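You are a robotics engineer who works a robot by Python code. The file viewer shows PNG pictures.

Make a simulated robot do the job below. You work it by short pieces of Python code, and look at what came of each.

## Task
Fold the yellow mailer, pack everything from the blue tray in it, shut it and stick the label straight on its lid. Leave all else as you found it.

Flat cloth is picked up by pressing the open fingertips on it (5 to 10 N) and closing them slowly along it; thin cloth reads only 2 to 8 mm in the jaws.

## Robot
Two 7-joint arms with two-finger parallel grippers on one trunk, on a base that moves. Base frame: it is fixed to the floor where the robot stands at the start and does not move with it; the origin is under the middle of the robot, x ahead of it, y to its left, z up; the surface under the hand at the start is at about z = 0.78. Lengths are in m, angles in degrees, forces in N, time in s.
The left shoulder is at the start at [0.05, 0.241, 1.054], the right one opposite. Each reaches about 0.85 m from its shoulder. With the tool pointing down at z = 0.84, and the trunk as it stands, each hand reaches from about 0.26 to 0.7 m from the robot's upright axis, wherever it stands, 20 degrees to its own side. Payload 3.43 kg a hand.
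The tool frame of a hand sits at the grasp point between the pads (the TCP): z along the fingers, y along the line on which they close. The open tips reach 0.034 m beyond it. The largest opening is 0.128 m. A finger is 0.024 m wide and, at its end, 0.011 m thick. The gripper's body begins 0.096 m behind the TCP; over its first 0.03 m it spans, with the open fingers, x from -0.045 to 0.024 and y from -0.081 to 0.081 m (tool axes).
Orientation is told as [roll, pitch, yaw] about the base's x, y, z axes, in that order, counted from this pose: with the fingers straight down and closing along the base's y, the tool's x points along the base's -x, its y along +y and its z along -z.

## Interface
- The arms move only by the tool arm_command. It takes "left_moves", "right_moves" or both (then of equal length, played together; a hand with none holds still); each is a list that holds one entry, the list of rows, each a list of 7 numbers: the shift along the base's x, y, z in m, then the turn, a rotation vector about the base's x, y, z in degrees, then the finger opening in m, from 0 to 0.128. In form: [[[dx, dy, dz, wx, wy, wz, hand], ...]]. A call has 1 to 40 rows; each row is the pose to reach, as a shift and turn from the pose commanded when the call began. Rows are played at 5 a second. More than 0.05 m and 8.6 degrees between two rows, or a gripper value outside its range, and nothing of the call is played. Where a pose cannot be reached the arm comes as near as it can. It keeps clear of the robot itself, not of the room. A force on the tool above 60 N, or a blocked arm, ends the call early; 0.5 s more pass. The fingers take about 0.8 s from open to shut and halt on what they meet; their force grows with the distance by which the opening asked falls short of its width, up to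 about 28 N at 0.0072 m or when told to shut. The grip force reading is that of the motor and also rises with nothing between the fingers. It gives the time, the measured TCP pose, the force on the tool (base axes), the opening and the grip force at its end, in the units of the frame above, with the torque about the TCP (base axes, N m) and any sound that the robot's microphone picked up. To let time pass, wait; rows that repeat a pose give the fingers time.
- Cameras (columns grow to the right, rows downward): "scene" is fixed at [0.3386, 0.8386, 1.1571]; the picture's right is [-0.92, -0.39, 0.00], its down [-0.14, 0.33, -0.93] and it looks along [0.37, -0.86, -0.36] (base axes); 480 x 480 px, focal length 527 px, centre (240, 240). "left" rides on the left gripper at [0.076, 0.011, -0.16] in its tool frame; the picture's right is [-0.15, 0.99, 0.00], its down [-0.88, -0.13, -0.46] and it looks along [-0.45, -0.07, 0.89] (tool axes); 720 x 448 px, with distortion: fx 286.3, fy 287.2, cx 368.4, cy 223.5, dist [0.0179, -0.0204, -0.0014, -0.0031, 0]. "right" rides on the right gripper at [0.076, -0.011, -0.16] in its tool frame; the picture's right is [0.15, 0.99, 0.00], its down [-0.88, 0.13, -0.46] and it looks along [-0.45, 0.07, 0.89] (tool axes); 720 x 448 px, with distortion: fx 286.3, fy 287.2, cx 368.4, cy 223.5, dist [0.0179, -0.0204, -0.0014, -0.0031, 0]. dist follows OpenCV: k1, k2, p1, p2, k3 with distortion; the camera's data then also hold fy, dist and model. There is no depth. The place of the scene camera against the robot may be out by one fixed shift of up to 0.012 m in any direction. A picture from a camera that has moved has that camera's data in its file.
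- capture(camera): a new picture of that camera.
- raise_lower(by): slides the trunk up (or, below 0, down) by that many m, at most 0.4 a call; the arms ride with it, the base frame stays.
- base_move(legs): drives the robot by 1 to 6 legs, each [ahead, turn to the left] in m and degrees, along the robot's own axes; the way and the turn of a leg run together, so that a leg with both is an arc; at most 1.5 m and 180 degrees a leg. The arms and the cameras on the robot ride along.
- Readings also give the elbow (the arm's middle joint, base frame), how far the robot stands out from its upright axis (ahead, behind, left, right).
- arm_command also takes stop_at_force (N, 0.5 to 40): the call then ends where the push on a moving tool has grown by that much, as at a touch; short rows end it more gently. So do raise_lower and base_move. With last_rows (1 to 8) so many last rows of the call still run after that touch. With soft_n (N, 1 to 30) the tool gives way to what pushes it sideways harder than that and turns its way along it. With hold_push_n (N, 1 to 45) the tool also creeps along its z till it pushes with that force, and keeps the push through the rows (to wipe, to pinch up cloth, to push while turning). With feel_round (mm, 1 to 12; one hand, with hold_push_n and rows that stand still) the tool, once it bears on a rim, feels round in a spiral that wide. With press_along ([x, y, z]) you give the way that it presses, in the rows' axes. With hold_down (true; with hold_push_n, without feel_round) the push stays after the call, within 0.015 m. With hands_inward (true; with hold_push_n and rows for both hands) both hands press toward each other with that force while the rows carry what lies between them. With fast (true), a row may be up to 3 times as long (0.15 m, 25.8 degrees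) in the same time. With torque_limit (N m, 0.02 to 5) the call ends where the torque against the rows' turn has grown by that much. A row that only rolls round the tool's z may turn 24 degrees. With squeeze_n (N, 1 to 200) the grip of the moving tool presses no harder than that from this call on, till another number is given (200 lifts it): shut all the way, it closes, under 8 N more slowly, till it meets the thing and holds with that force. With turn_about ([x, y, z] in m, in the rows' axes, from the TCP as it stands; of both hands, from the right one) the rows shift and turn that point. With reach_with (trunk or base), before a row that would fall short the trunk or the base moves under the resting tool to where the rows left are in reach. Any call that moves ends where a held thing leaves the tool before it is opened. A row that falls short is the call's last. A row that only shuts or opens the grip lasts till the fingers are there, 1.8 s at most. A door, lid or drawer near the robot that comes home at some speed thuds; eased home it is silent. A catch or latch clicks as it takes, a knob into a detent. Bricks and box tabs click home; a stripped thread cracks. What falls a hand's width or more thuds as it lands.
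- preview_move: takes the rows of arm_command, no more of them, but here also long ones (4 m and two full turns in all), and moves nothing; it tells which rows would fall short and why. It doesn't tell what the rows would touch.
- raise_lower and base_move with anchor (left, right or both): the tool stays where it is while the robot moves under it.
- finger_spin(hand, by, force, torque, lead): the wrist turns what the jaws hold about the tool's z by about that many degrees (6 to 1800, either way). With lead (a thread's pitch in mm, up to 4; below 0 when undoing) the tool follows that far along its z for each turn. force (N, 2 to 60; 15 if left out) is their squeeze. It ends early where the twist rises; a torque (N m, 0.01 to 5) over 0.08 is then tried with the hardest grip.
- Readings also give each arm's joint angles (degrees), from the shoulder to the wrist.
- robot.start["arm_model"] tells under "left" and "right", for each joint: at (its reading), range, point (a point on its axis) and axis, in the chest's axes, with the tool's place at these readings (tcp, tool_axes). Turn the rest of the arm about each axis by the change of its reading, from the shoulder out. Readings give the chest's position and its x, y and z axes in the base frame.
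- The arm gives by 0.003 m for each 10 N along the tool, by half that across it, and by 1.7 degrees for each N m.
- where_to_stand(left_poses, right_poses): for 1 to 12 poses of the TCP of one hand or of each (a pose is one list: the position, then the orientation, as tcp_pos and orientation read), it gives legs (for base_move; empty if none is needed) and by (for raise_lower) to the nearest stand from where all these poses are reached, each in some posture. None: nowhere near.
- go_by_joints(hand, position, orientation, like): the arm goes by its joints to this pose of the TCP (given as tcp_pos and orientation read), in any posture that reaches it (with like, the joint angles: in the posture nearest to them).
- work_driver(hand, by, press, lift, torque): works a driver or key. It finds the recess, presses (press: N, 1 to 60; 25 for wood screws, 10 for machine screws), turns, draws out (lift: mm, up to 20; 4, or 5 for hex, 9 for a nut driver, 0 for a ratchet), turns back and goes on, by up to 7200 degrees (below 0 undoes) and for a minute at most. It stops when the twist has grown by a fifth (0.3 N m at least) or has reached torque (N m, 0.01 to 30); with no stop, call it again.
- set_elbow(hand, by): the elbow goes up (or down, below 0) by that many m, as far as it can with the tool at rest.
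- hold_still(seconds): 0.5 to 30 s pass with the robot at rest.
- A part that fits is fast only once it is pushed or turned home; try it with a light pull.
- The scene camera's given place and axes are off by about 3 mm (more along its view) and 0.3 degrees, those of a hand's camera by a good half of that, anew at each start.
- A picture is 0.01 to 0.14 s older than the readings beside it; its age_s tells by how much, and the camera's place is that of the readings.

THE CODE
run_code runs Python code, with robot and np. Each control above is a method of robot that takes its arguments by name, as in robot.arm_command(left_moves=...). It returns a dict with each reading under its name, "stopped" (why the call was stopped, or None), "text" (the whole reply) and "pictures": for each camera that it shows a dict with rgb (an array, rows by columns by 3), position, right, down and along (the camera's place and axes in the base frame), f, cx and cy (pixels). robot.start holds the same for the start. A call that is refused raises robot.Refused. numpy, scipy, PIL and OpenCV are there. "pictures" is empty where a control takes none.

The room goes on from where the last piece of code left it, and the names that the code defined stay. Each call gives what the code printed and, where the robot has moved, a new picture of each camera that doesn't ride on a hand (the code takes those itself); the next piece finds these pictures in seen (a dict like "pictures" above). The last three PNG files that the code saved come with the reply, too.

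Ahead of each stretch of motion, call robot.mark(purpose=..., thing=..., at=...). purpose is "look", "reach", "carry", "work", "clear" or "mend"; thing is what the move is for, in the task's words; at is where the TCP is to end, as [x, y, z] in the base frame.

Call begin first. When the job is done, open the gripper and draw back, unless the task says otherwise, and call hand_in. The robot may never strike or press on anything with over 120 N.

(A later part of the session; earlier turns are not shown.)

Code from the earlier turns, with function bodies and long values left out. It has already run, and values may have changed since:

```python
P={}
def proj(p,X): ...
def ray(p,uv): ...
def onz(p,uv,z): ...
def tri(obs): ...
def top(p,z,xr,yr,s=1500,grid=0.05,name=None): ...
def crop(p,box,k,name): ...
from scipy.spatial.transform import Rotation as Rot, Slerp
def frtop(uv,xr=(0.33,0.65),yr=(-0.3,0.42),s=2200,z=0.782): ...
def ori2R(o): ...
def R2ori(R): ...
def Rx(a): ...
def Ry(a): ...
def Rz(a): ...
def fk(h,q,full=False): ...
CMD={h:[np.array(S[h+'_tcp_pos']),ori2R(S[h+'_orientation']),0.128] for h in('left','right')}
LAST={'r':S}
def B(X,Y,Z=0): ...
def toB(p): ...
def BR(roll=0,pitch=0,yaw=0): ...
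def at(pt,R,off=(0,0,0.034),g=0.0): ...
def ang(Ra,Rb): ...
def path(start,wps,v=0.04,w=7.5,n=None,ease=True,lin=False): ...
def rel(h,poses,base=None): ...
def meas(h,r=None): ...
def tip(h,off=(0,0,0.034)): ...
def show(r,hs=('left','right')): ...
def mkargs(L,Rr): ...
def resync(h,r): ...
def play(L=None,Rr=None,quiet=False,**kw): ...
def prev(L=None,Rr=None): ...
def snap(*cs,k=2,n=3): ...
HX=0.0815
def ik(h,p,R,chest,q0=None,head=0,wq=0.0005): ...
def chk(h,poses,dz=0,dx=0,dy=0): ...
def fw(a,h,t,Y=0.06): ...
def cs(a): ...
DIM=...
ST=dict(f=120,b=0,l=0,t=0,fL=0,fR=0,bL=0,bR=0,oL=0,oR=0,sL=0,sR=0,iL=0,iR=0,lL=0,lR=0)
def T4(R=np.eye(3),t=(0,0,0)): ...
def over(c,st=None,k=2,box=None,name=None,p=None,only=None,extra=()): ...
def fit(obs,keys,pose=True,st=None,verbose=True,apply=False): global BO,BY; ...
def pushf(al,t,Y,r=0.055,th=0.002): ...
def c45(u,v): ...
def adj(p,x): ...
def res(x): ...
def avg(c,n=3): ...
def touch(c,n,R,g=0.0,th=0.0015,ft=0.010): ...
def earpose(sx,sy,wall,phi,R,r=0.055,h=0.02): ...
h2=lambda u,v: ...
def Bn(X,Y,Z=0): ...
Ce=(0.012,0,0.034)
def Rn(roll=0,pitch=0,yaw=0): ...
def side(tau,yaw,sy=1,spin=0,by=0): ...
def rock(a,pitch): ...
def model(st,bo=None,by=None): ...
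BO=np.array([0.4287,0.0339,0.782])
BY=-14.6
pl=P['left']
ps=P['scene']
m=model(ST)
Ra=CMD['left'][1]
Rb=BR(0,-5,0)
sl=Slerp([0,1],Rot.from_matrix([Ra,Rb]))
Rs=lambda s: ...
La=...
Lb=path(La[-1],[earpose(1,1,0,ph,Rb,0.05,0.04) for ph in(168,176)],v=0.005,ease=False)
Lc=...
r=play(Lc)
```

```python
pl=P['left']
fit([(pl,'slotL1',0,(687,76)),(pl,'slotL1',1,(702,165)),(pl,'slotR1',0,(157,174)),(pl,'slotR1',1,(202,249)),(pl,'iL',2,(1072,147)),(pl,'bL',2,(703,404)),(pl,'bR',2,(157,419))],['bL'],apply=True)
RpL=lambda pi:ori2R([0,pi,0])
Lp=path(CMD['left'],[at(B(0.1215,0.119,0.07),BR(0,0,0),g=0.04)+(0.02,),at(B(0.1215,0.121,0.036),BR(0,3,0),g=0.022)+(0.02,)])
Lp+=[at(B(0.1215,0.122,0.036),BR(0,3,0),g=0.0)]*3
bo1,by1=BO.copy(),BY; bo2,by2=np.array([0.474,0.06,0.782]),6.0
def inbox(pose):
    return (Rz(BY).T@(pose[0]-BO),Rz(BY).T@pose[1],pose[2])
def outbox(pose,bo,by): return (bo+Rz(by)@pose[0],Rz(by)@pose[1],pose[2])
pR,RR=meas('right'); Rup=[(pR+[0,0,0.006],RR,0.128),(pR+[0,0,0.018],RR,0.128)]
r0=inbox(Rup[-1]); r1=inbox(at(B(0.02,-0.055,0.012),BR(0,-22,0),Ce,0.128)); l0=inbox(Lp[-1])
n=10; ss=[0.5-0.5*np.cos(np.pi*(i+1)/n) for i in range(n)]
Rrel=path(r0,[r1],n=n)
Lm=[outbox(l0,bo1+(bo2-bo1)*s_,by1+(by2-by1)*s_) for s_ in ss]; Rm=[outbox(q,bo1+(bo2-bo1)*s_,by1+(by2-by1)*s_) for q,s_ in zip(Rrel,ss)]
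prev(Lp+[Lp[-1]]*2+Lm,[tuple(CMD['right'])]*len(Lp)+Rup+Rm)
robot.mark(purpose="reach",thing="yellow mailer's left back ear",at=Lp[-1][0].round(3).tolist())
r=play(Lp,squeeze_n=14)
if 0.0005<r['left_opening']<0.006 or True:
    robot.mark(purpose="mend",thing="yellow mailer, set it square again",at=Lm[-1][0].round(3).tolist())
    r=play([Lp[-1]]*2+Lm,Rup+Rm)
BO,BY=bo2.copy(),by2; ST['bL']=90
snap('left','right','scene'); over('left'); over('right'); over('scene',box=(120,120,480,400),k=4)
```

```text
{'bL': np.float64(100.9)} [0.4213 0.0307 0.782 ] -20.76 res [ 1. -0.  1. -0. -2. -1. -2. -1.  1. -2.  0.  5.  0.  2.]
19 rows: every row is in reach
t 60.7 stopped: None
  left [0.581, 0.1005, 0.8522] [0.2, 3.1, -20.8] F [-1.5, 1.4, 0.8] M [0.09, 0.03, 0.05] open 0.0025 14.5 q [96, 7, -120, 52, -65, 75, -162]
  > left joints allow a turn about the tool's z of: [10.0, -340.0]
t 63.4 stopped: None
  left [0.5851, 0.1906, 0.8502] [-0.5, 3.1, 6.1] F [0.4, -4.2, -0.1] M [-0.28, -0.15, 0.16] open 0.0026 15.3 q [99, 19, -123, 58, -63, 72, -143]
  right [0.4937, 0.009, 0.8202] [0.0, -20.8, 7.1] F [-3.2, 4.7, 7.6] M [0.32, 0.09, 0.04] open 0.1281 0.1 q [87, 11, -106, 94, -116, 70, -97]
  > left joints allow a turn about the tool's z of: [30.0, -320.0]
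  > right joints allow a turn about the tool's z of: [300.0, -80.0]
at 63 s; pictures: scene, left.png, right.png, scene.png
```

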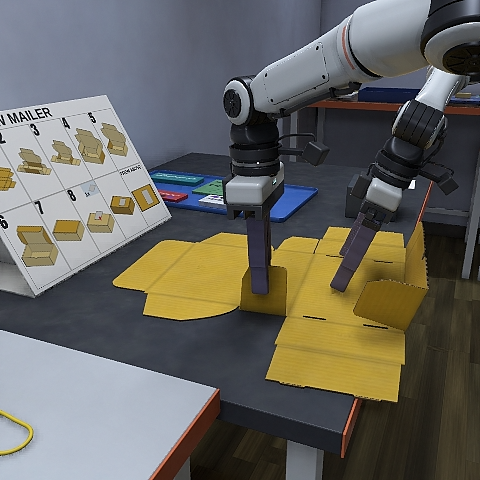

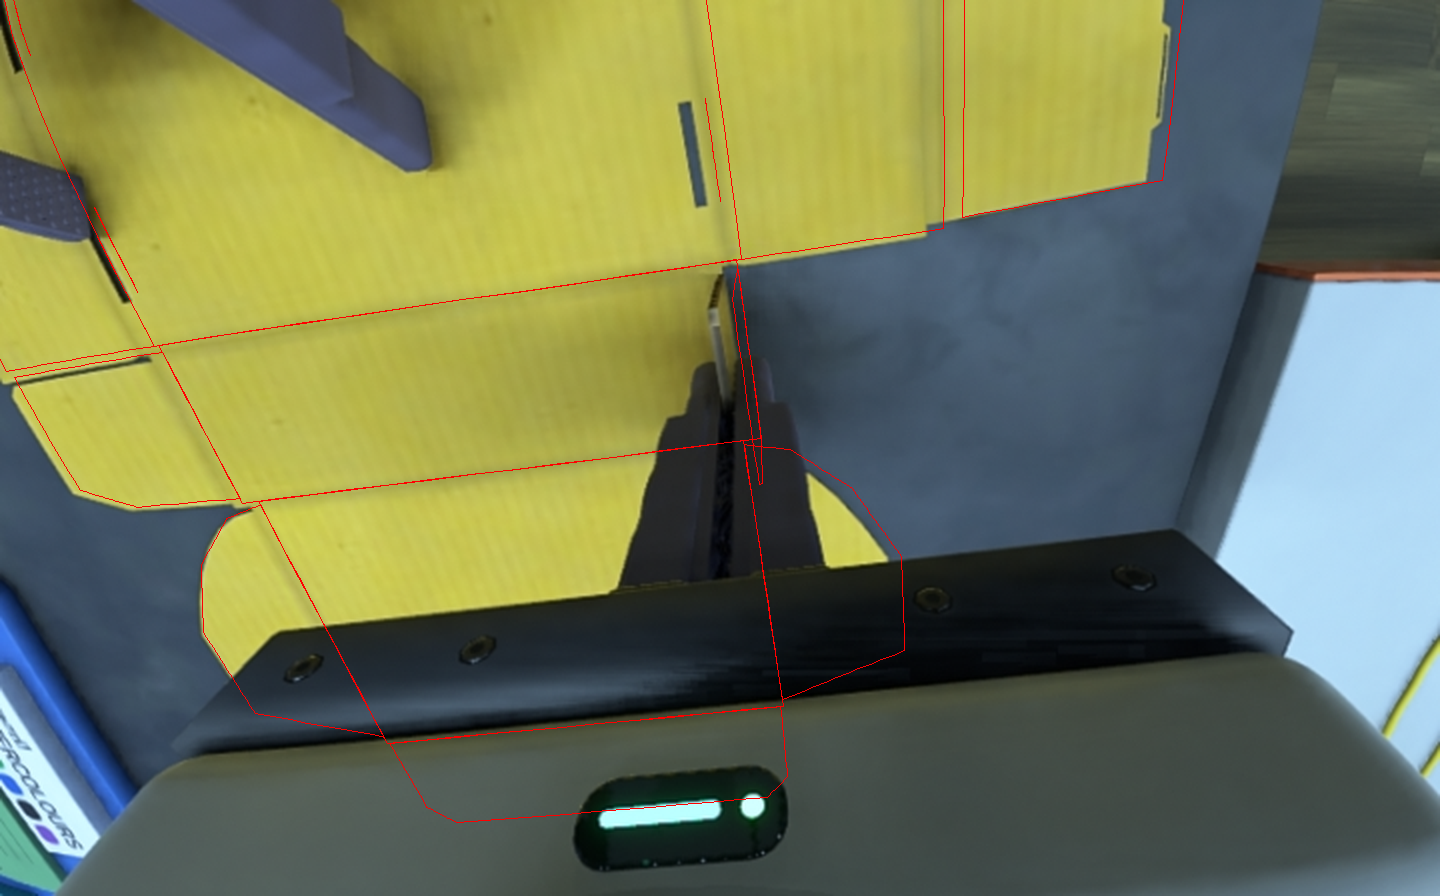

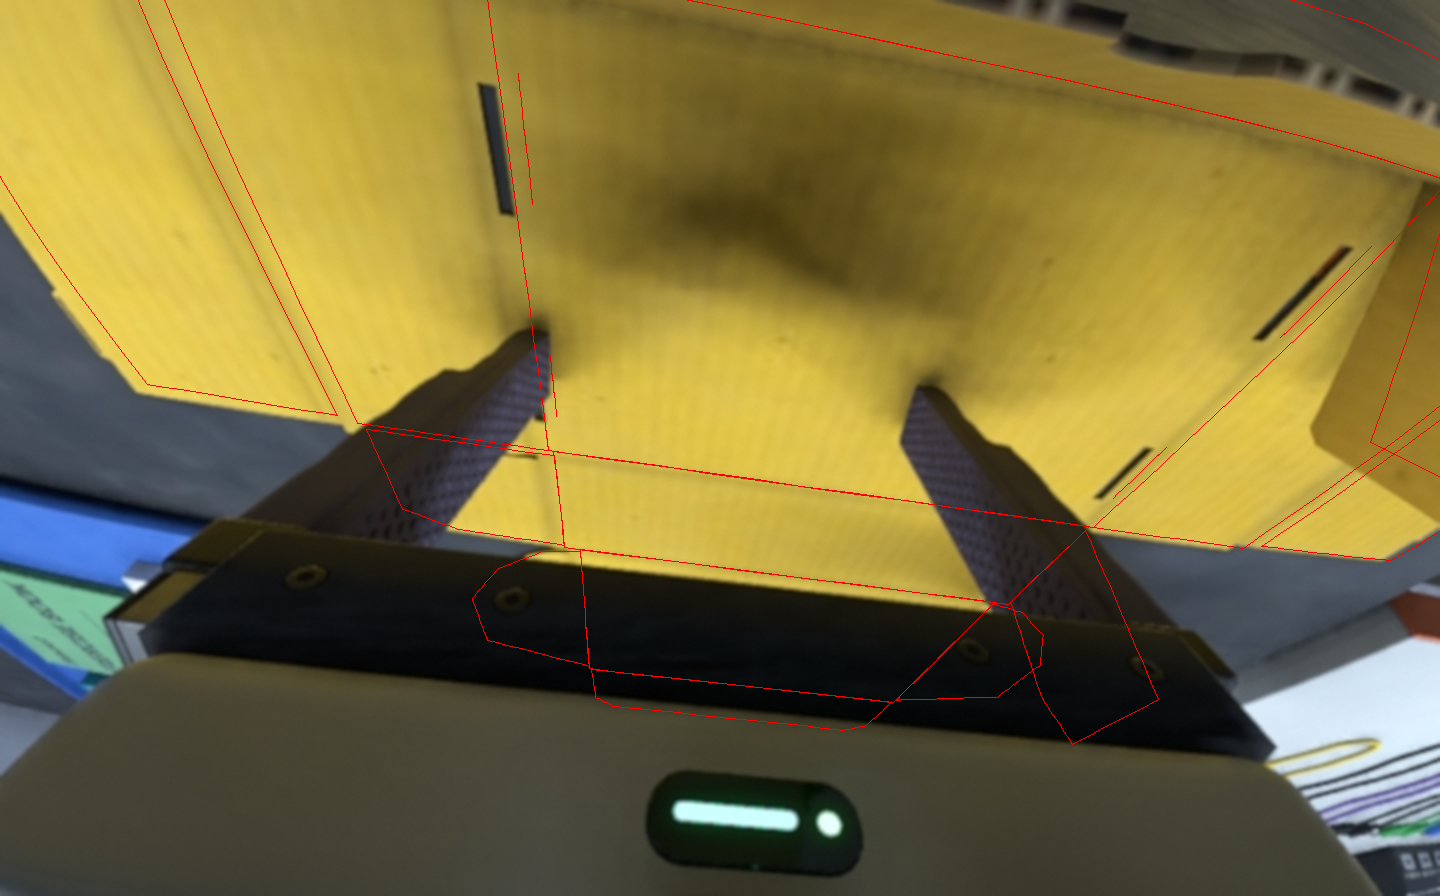

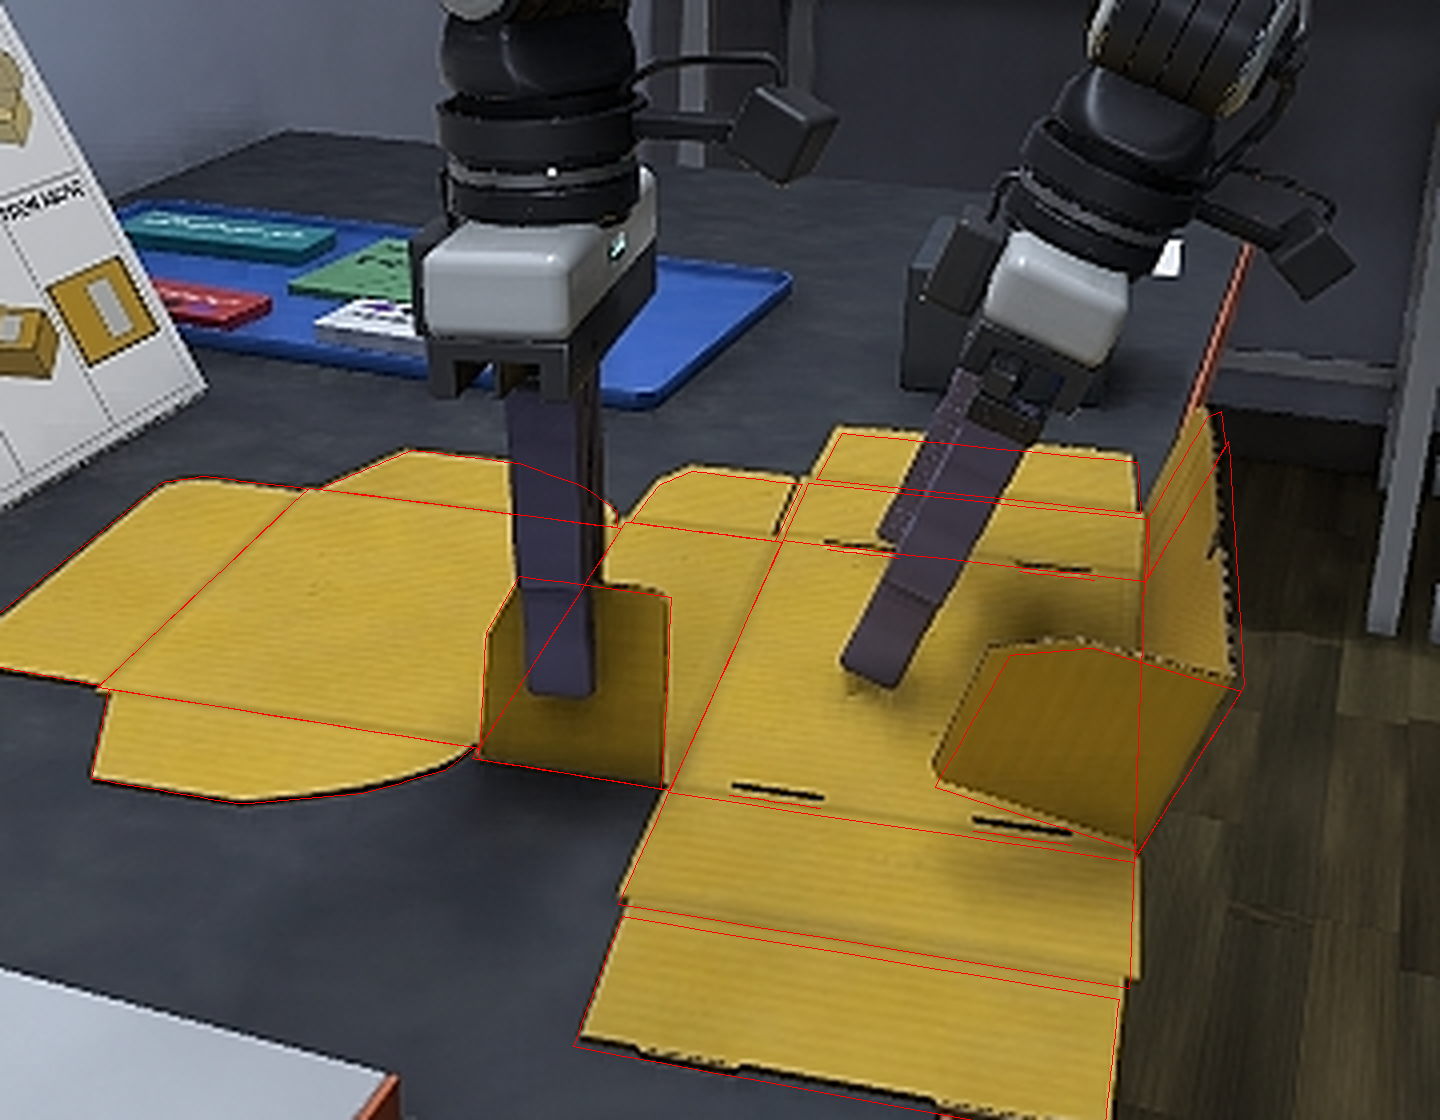

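```python
HOLD={'left':False,'right':False}
_play=play
def play(L=None,Rr=None,**kw):
    r=_play(L,Rr,**kw)
    for h,Q in(('left',L),('right',Rr)):
        if Q:
            p,R=meas(h,r); e=p-CMD[h][0]
            if np.linalg.norm(e)>0.003 or ang(R,CMD[h][1])>1.2: print('  !',h,'off the aim by',e.round(4),round(ang(R,CMD[h][1]),1))
    return r
resync('right',LAST['r'])
robot.mark(purpose="work",thing="hold the yellow mailer's base down",at=meas('right')[0].round(3).tolist())
r=play(None,[tuple(CMD['right'])]*3,hold_push_n=28,hold_down=True,press_along=[0,0,-1]); show(r,['left'])
snap('left','right','scene')
```

```text
t 64.2 stopped: None
  right [0.4936, 0.0087, 0.8198] [-0.1, -21.2, 7.1] F [-6.4, 0.4, 28.2] M [0.26, 0.21, 0.07] open 0.1281 0.1 q [87, 11, -106, 94, -116, 69, -97]
  > right joints allow a turn about the tool's z of: [300.0, -80.0]
  ! right off the aim by [-0.0025 -0.0001  0.0082] 0.0
t 64.2 stopped: None
  left [0.5848, 0.1906, 0.8504] [-0.5, 2.7, 6.1] F [0.6, -4.2, 0.3] M [-0.29, -0.14, 0.16] open 0.0027 14.5 q [98, 19, -123, 58, -63, 72, -143]
  > right joints allow a turn about the tool's z of: [300.0, -80.0]
at 64 s; pictures: scene, left.png, right.png, scene.png
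```

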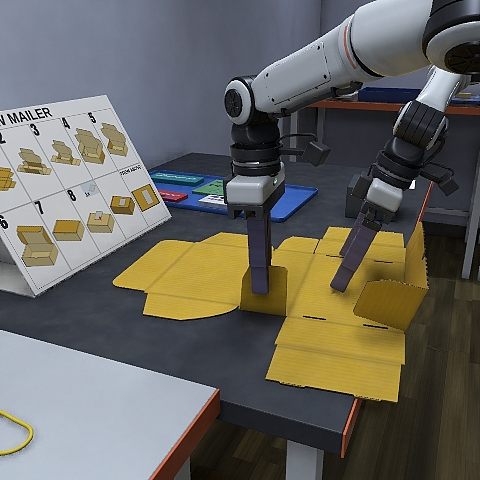

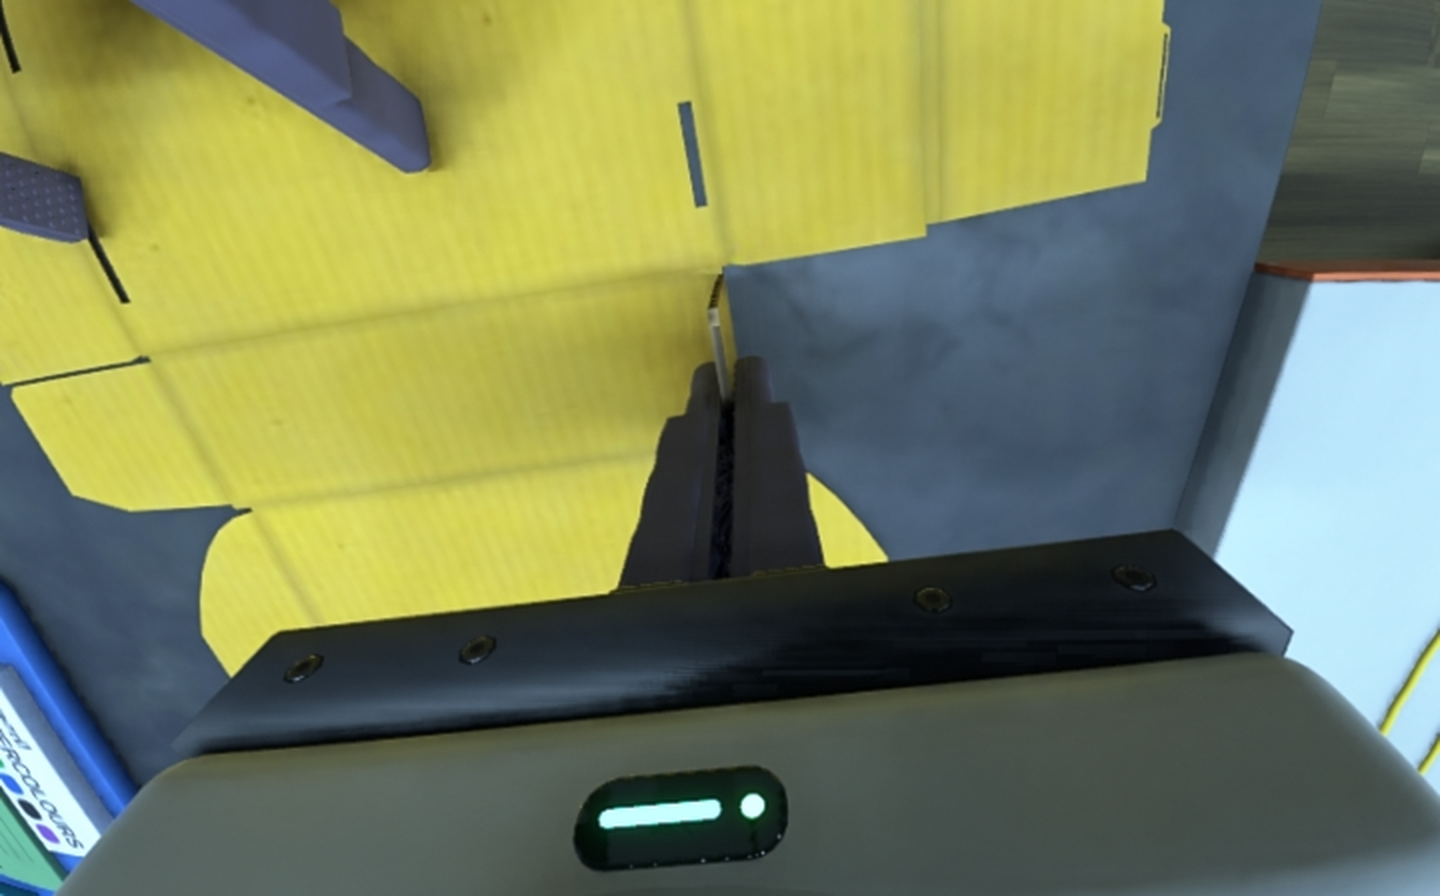

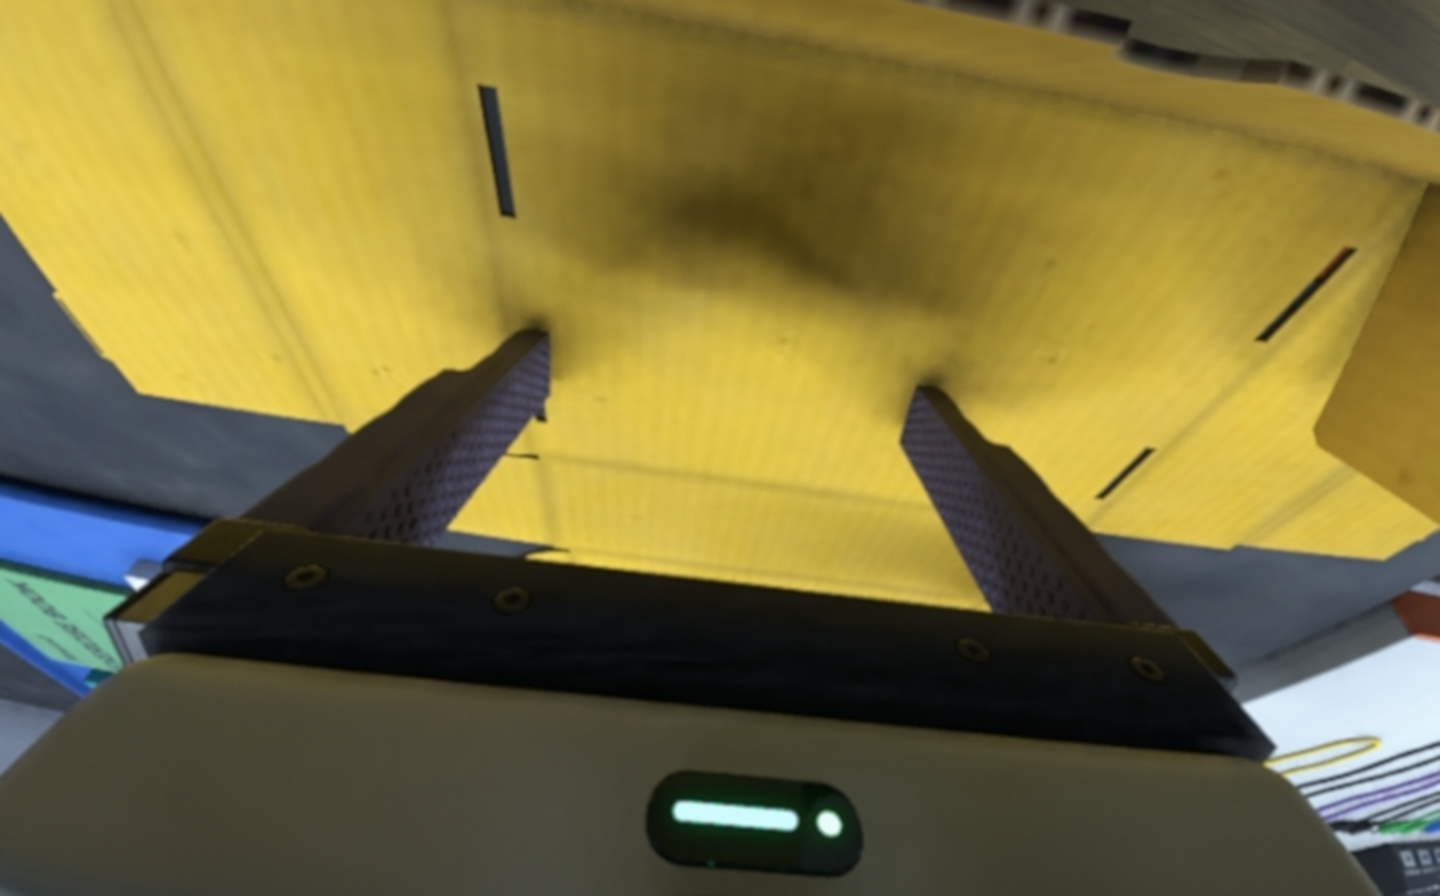

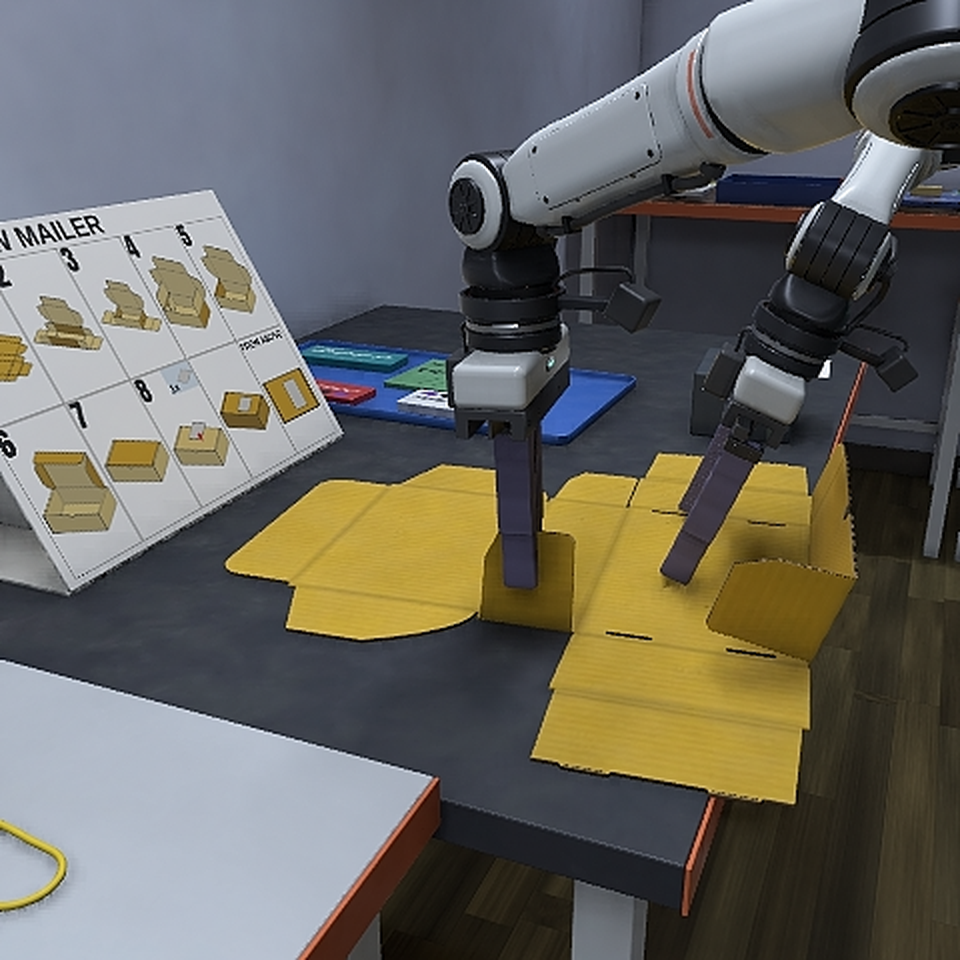

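```python
pl=P['left'];pr=P['right'];ps=P['scene']
fit([(pl,'slotL1',0,(684,102)),(pl,'slotL1',1,(701,206)),(pl,'slotR1',1,(126,302)),(pl,'iL',2,(1145,181)),(pr,'slotR-1',1,(487,86)),(pr,'slotR-1',0,(509,216)),(pr,'slotL-1',1,(1351,248)),(pr,'slotL-1',0,(1262,340)),(pr,'slotL1',0,(1150,449)),(pr,'iR',2,(136,392)),(ps,'f',2,(856,575)),(ps,'fL',2,(735,563)),(pr,'f',(2,3),(1000,5)),(pr,'f',(2,3),(1400,103))],['f','fL'],apply=True)
pL,RL=meas('left'); tb=toB(tip('left')); print('tip in box',tb, R2ori(Rz(BY).T@RL))
# pad centre on the ear: w (along wall) and e (along ear)
DIM['ey']=0.1215
pc=(0,0,0.034-0.020); cb=toB(tip('left',pc)); w0,e0=cb[0]-HX,cb[2]; print(w0,e0)
def raise_pose(al,pitch,Y=0.122):
    v=Ry(-al)@np.array([w0,0,e0]); return at(B(HX+v[0],Y,v[2]),BR(0,pitch,0),pc,0.0)
sched=[(3,0),(8,-5),(15,-12),(22,-19),(29,-26),(36,-32),(44,-36),(52,-38),(60,-39),(68,-40),(76,-40),(82,-40),(86,-40)]
resync('left',LAST['r'])
Lr=[raise_pose(a,p_) for a,p_ in sched]
prev(Lr)
robot.mark(purpose="work",thing="fold the yellow mailer's back wall up",at=Lr[-1][0].round(3).tolist())
r=play(Lr[:6]); show(r,['right'])
snap('left','scene')
```

```text
{'f': np.float64(72.3), 'fL': np.float64(75.8)} [0.4768 0.0525 0.782 ] 6.68 res [-1.  5. -0.  2. -0.  5. -1. -0. -1. -1. -2. -2.  3. -0.  3. -0.  3.  1.
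  1.  1. -2. -1.  1. -0. -1.  1.]
tip in box [0.12178429 0.12433412 0.03443904] [-0.5        2.7       -0.5833527]
0.041228113442219494 0.05441607423585182
13 rows: every row is in reach
t 65.9 stopped: None
  left [0.5399, 0.1847, 0.8623] [0.3, -32.2, 6.8] F [6.0, -1.5, -1.5] M [-0.08, -0.1, -0.11] open 0.0027 15.0 q [105, 36, -125, 110, -123, 59, -85]
  > left joints allow a turn about the tool's z of: [100.0, -310.0]
  ! left off the aim by [0.0024 0.0023 0.0002] 0.4
t 65.9 stopped: None
  right [0.4935, 0.0089, 0.8198] [-0.1, -21.1, 7.2] F [-5.2, 0.1, 27.2] M [0.23, 0.21, 0.14] open 0.1281 0.0 q [87, 11, -106, 94, -116, 70, -97]
  > left joints allow a turn about the tool's z of: [100.0, -310.0]
at 66 s; pictures: scene, left.png, scene.png
```

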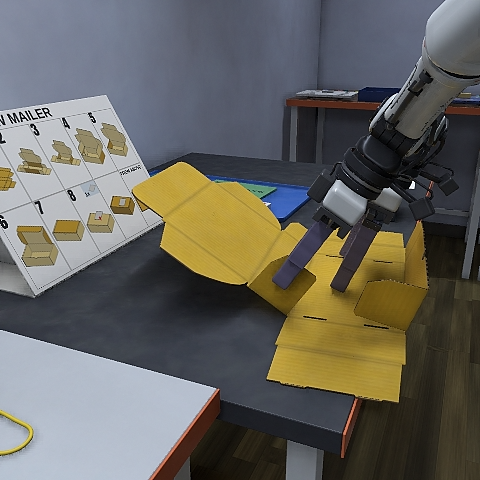

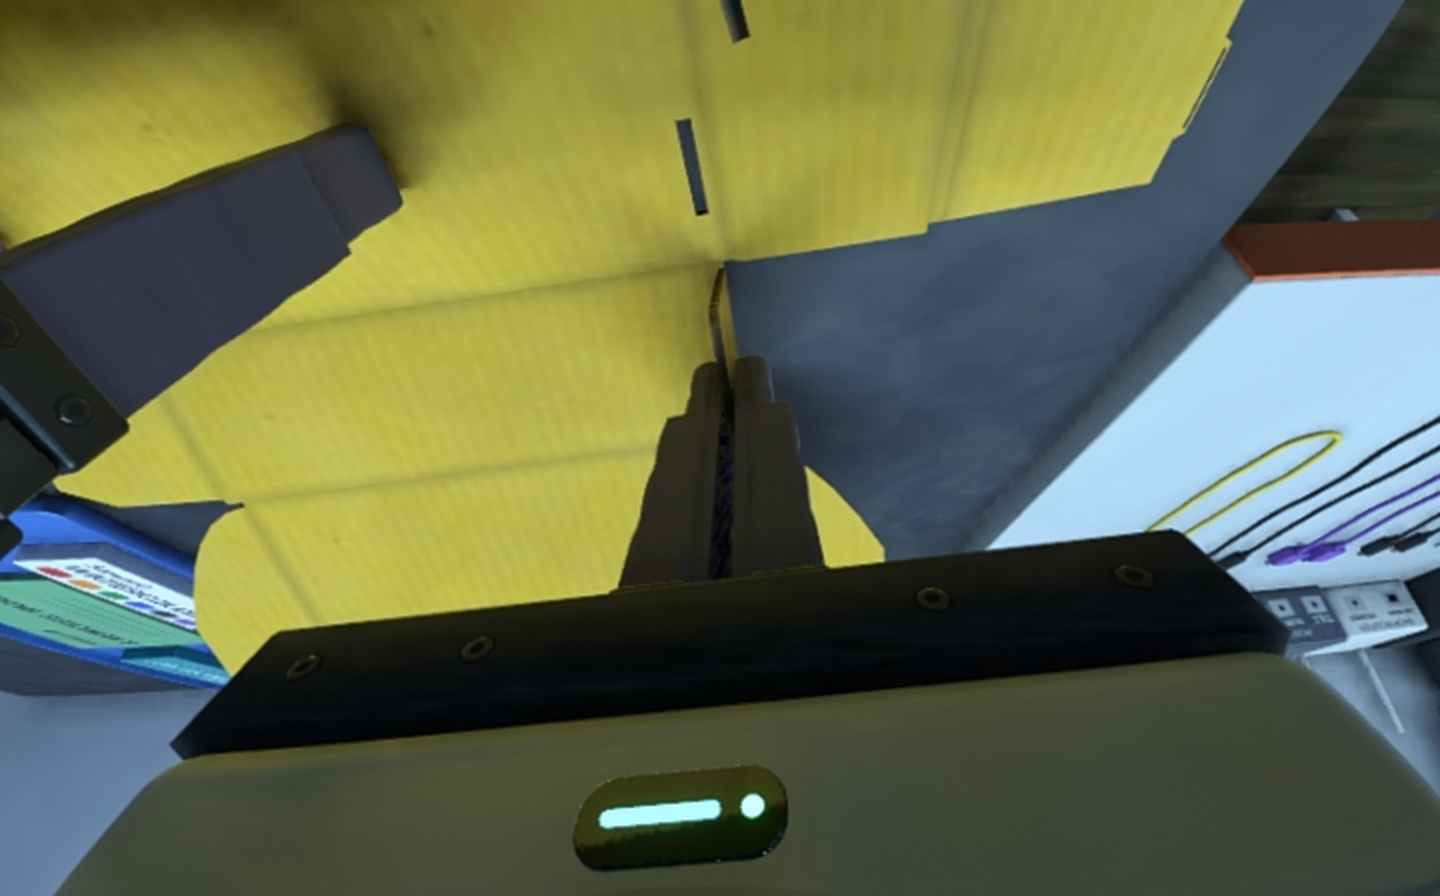

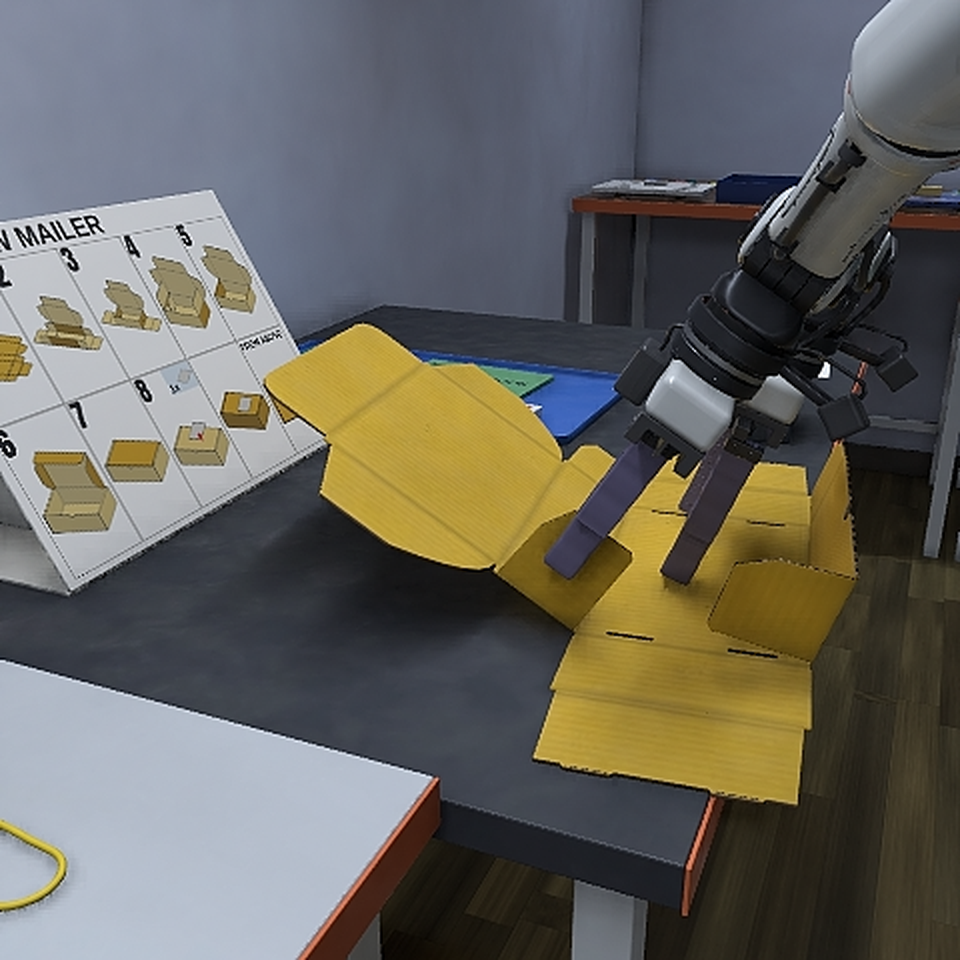

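```python
r=play(Lr[6:],squeeze_n=10); show(r,['right'])
snap('left','right','scene'); ST.update(b=84)
over('left'); over('right'); over('scene',box=(120,60,480,420),k=3.5)
```

```text
t 67.7 stopped: None
  left [0.4847, 0.1782, 0.8437] [0.4, -40.8, 7.3] F [1.6, 1.9, 7.4] M [0.05, -0.28, 0.14] open 0.0028 11.2 q [100, 37, -128, 124, -145, 71, -66]
  > left joints allow a turn about the tool's z of: [120.0, -280.0]
  ! left off the aim by [0.0012 0.0021 0.0061] 1.2
t 67.7 stopped: None
  right [0.4927, 0.0101, 0.8186] [0.0, -21.3, 7.8] F [-6.4, 0.0, 28.0] M [0.27, 0.22, 0.5] open 0.1281 0.0 q [87, 12, -106, 94, -116, 69, -98]
  > left joints allow a turn about the tool's z of: [120.0, -280.0]
at 68 s; pictures: scene, left.png, right.png, scene.png
```

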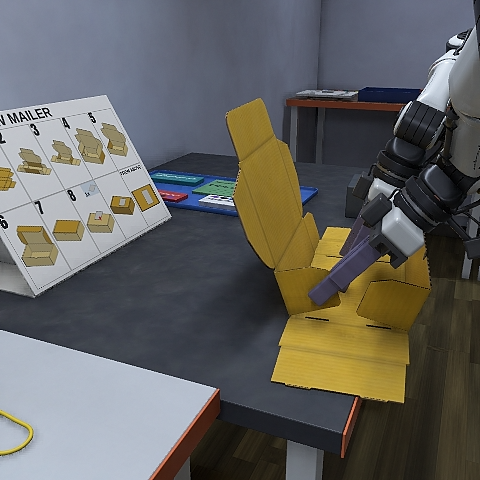

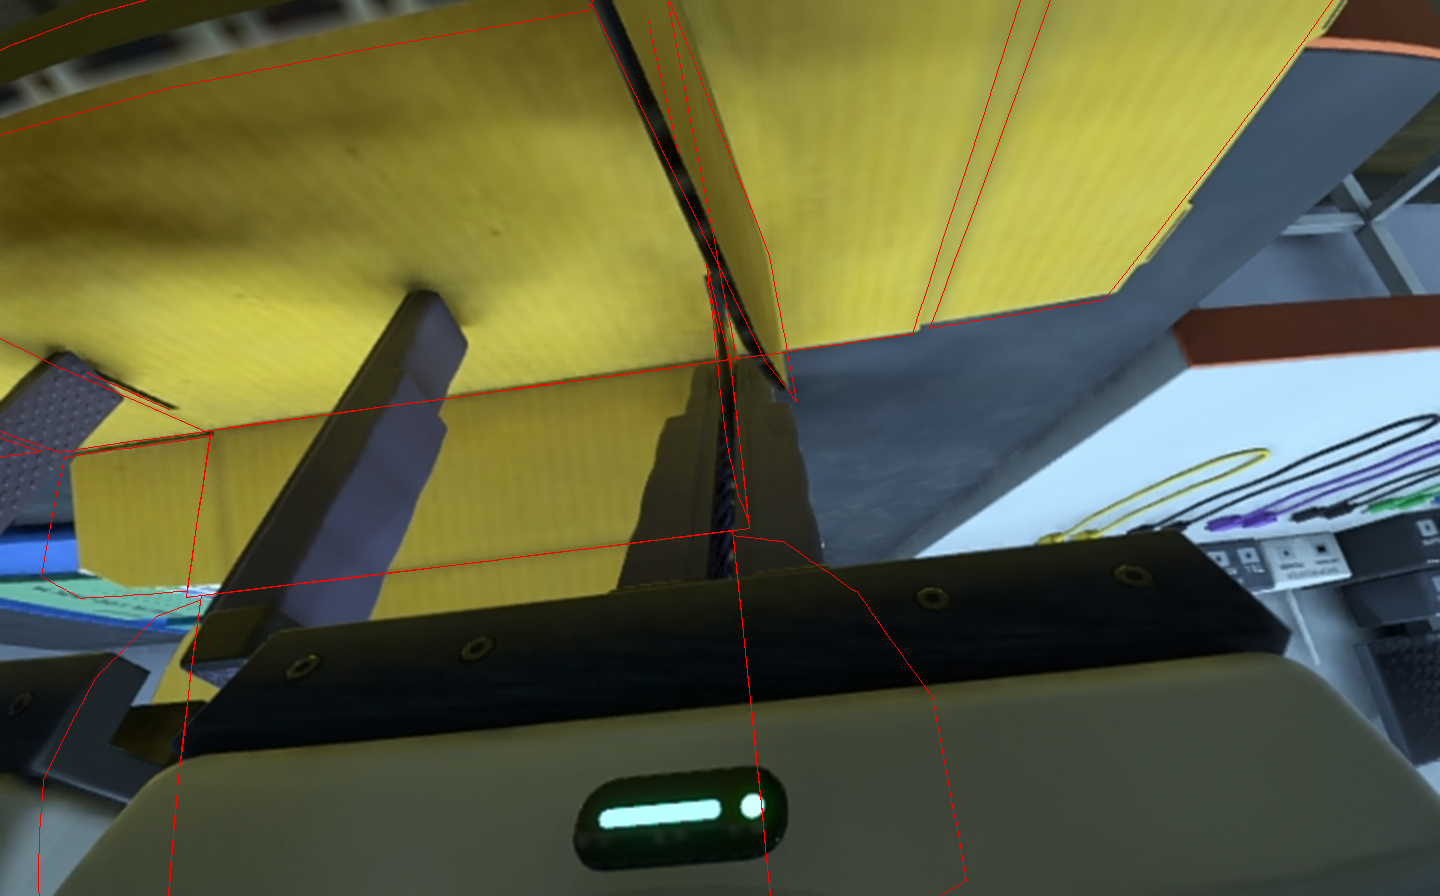

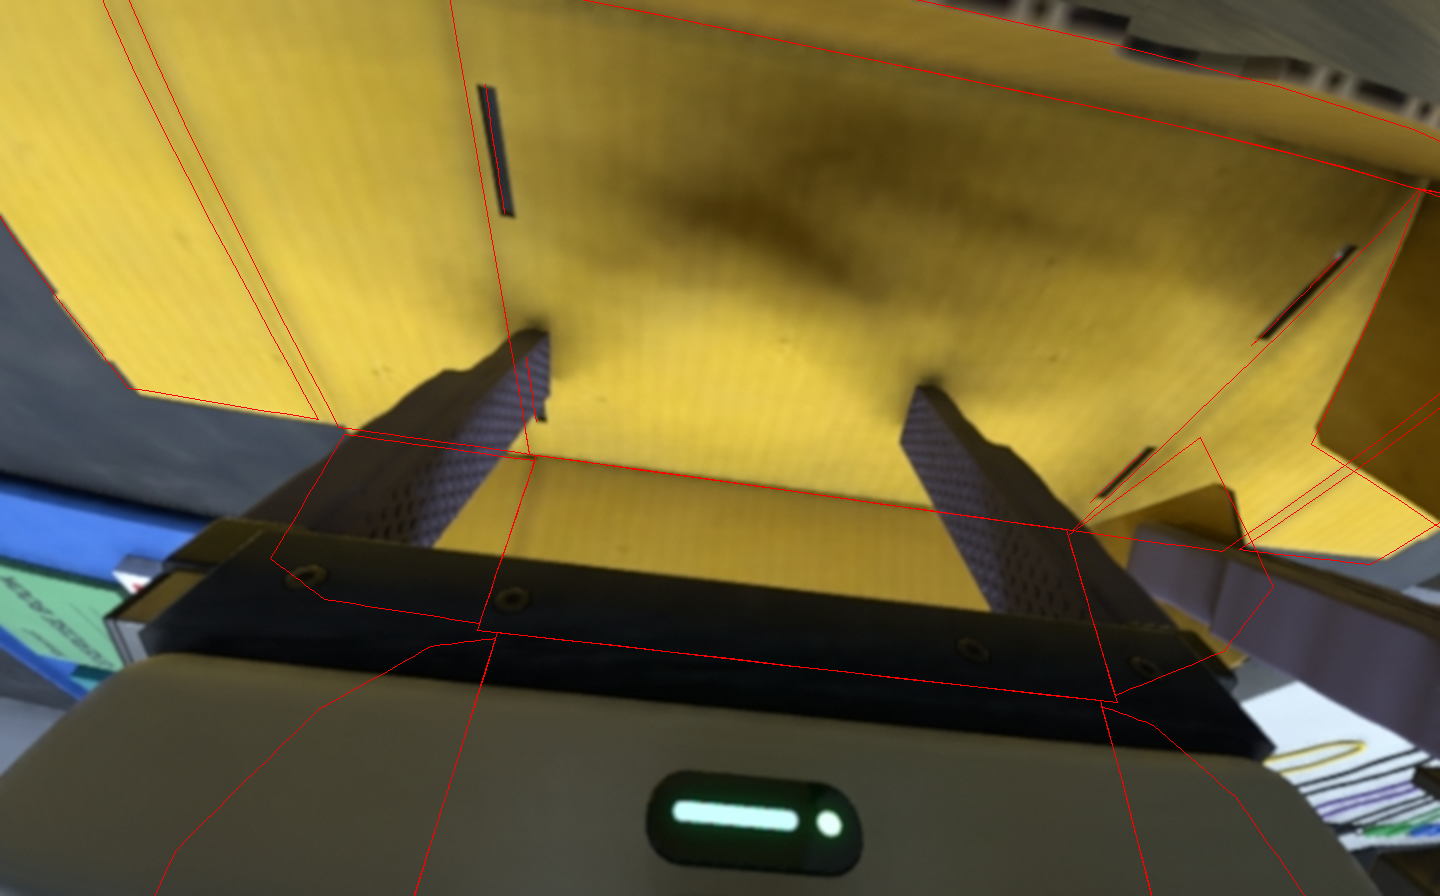

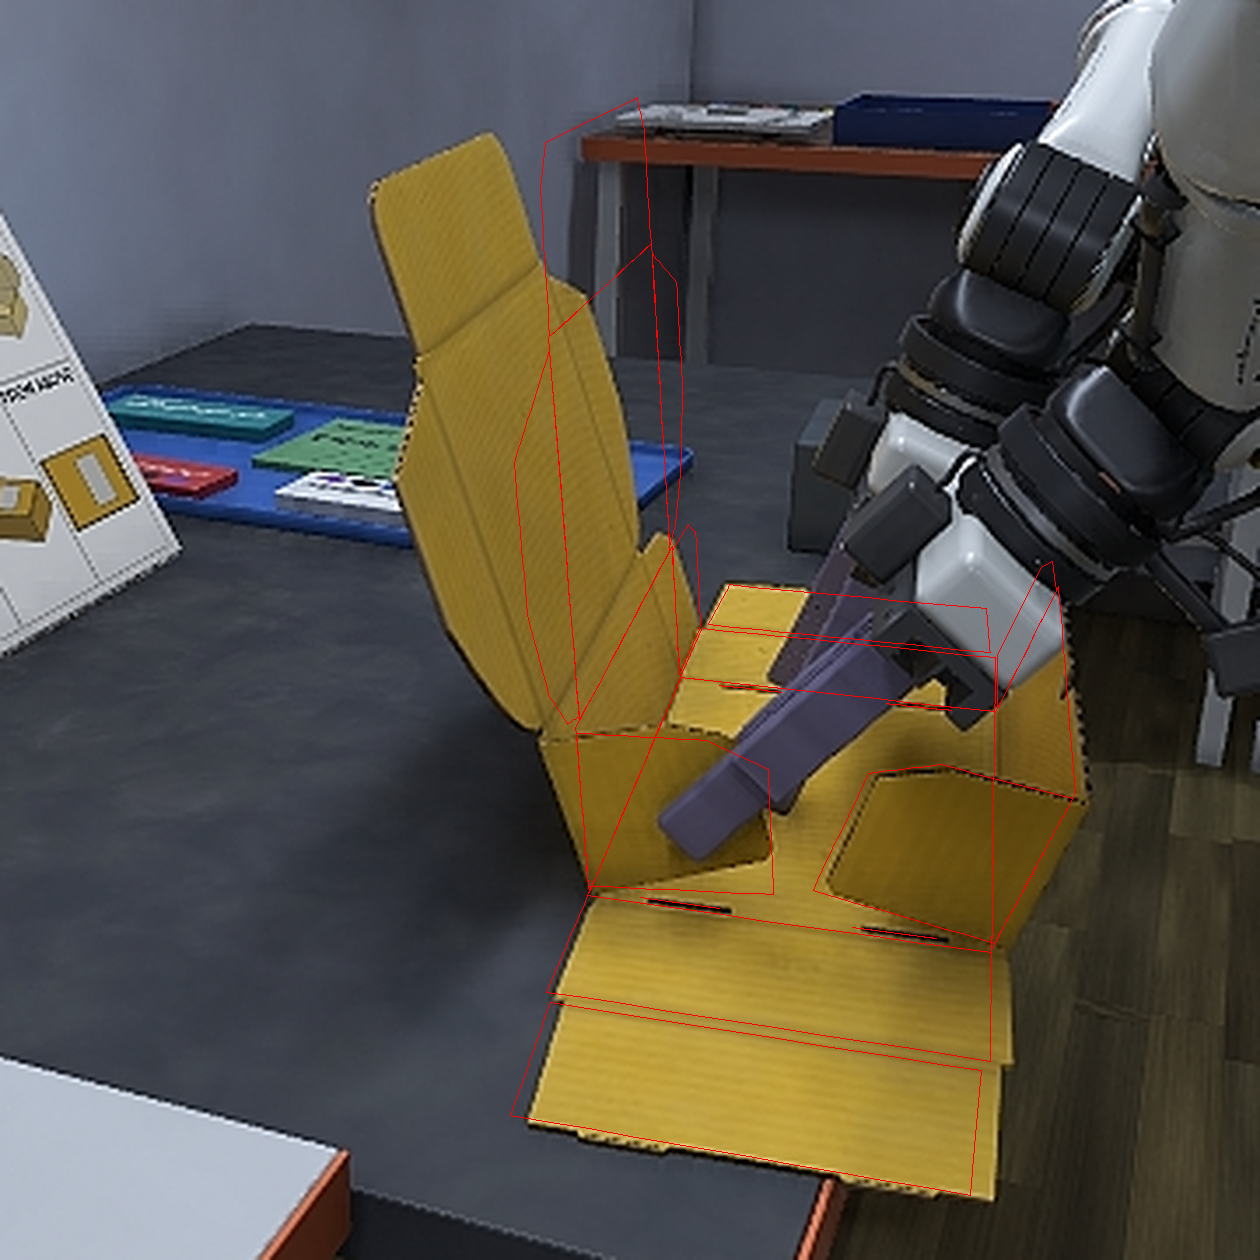

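```python
ps=P['scene'];pl=P['left'];pr=P['right']
cs3=lambda u,v,k=3.5,o=(120,60):((u/k+o[0])*2,(v/k+o[1])*2)
ST.update(b=71,l=0,t=0)
fit([(pr,'slotR-1',1,(487,86)),(pr,'slotR-1',0,(509,216)),(pr,'slotL-1',1,(1351,248)),(pr,'slotL-1',0,(1262,340)),(pr,'slotL1',0,(1150,449)),(pr,'iR',2,(136,392)),(ps,'iL',2,cs3(527,1120)),(ps,'iL',3,cs3(995,1197)),(ps,'b',2,cs3(541,741)),(ps,'lL',3,cs3(397,483)),(ps,'l',2,cs3(418,356)),(ps,'l',3,cs3(543,265)),(ps,'t',3,cs3(376,184)),(ps,'f',2,cs3(1088,800)),(ps,'fL',2,cs3(870,773))],['b','l','t','f','fL'],apply=True)
# body half width from the hand camera
pL,RL=meas('left')
for uv in((172,742),(1292,632),(275,632),(1172,530)):
    d=RL.T@ray(pl,h2(*uv)); o=RL.T@(pl['position']-pL); s_=(0.024-o[0])/d[0]; print((o+s_*d).round(4))
pc=(0,0,0.010); cb=toB(tip('left',pc)); print('pad centre',cb)
v0=np.array([cb[0]-HX,0,cb[2]]); resync('left',LAST['r'])
Lq=[at(B(HX,0.122,0)+Rz(BY)@(Ry(-a)@v0)+[0,0,-dz],BR(0,-40,0),pc,0.0) for a,dz in((4,0.004),(9,0.005),(14,0.006),(18,0.007),(20,0.009))]
prev(Lq)
robot.mark(purpose="work",thing="fold the yellow mailer's back wall upright and hold it",at=Lq[-1][0].round(3).tolist())
r=play(Lq); show(r,['right'])
snap('left','scene'); ST.update(b=90); over('scene',box=(120,60,480,420),k=3.5)
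```

```text
{'b': np.float64(69.7), 'l': np.float64(0.8), 't': np.float64(1.8), 'f': np.float64(71.8), 'fL': np.float64(77.3)} [0.4756 0.0534 0.782 ] 7.12 res [ 0. -1. -2. -2. -4.  3. -4.  2. -2.  1. -1. -1. -5. -0. -8.  1. -3. -4.
 26. 83. -1.  4. -0. -0. -1. -3. -3. -3.  3. -1.]
[ 0.024  -0.0631 -0.1155]
[ 0.024   0.0621 -0.1163]
[ 0.024  -0.0633 -0.0976]
[ 0.024   0.0616 -0.0981]
pad centre [0.03100084 0.12285236 0.05413023]
5 rows: every row is in reach
t 69.0 stopped: None
  left [0.4729, 0.1759, 0.8235] [0.5, -38.7, 6.6] F [6.0, 8.2, 26.3] M [0.01, 0.94, 0.0] open 0.003 10.7 q [97, 36, -128, 124, -146, 70, -65]
  > left joints allow a turn about the tool's z of: [120.0, -270.0]
  ! left off the aim by [0.0033 0.0004 0.0092] 1.4
t 69.0 stopped: None
  right [0.4927, 0.0101, 0.8186] [0.1, -21.3, 7.9] F [-6.2, -1.5, 27.2] M [0.32, 0.26, 0.52] open 0.1281 0.0 q [87, 12, -106, 94, -116, 69, -98]
  > left joints allow a turn about the tool's z of: [120.0, -270.0]
at 69 s; pictures: scene, left.png, scene.png
```

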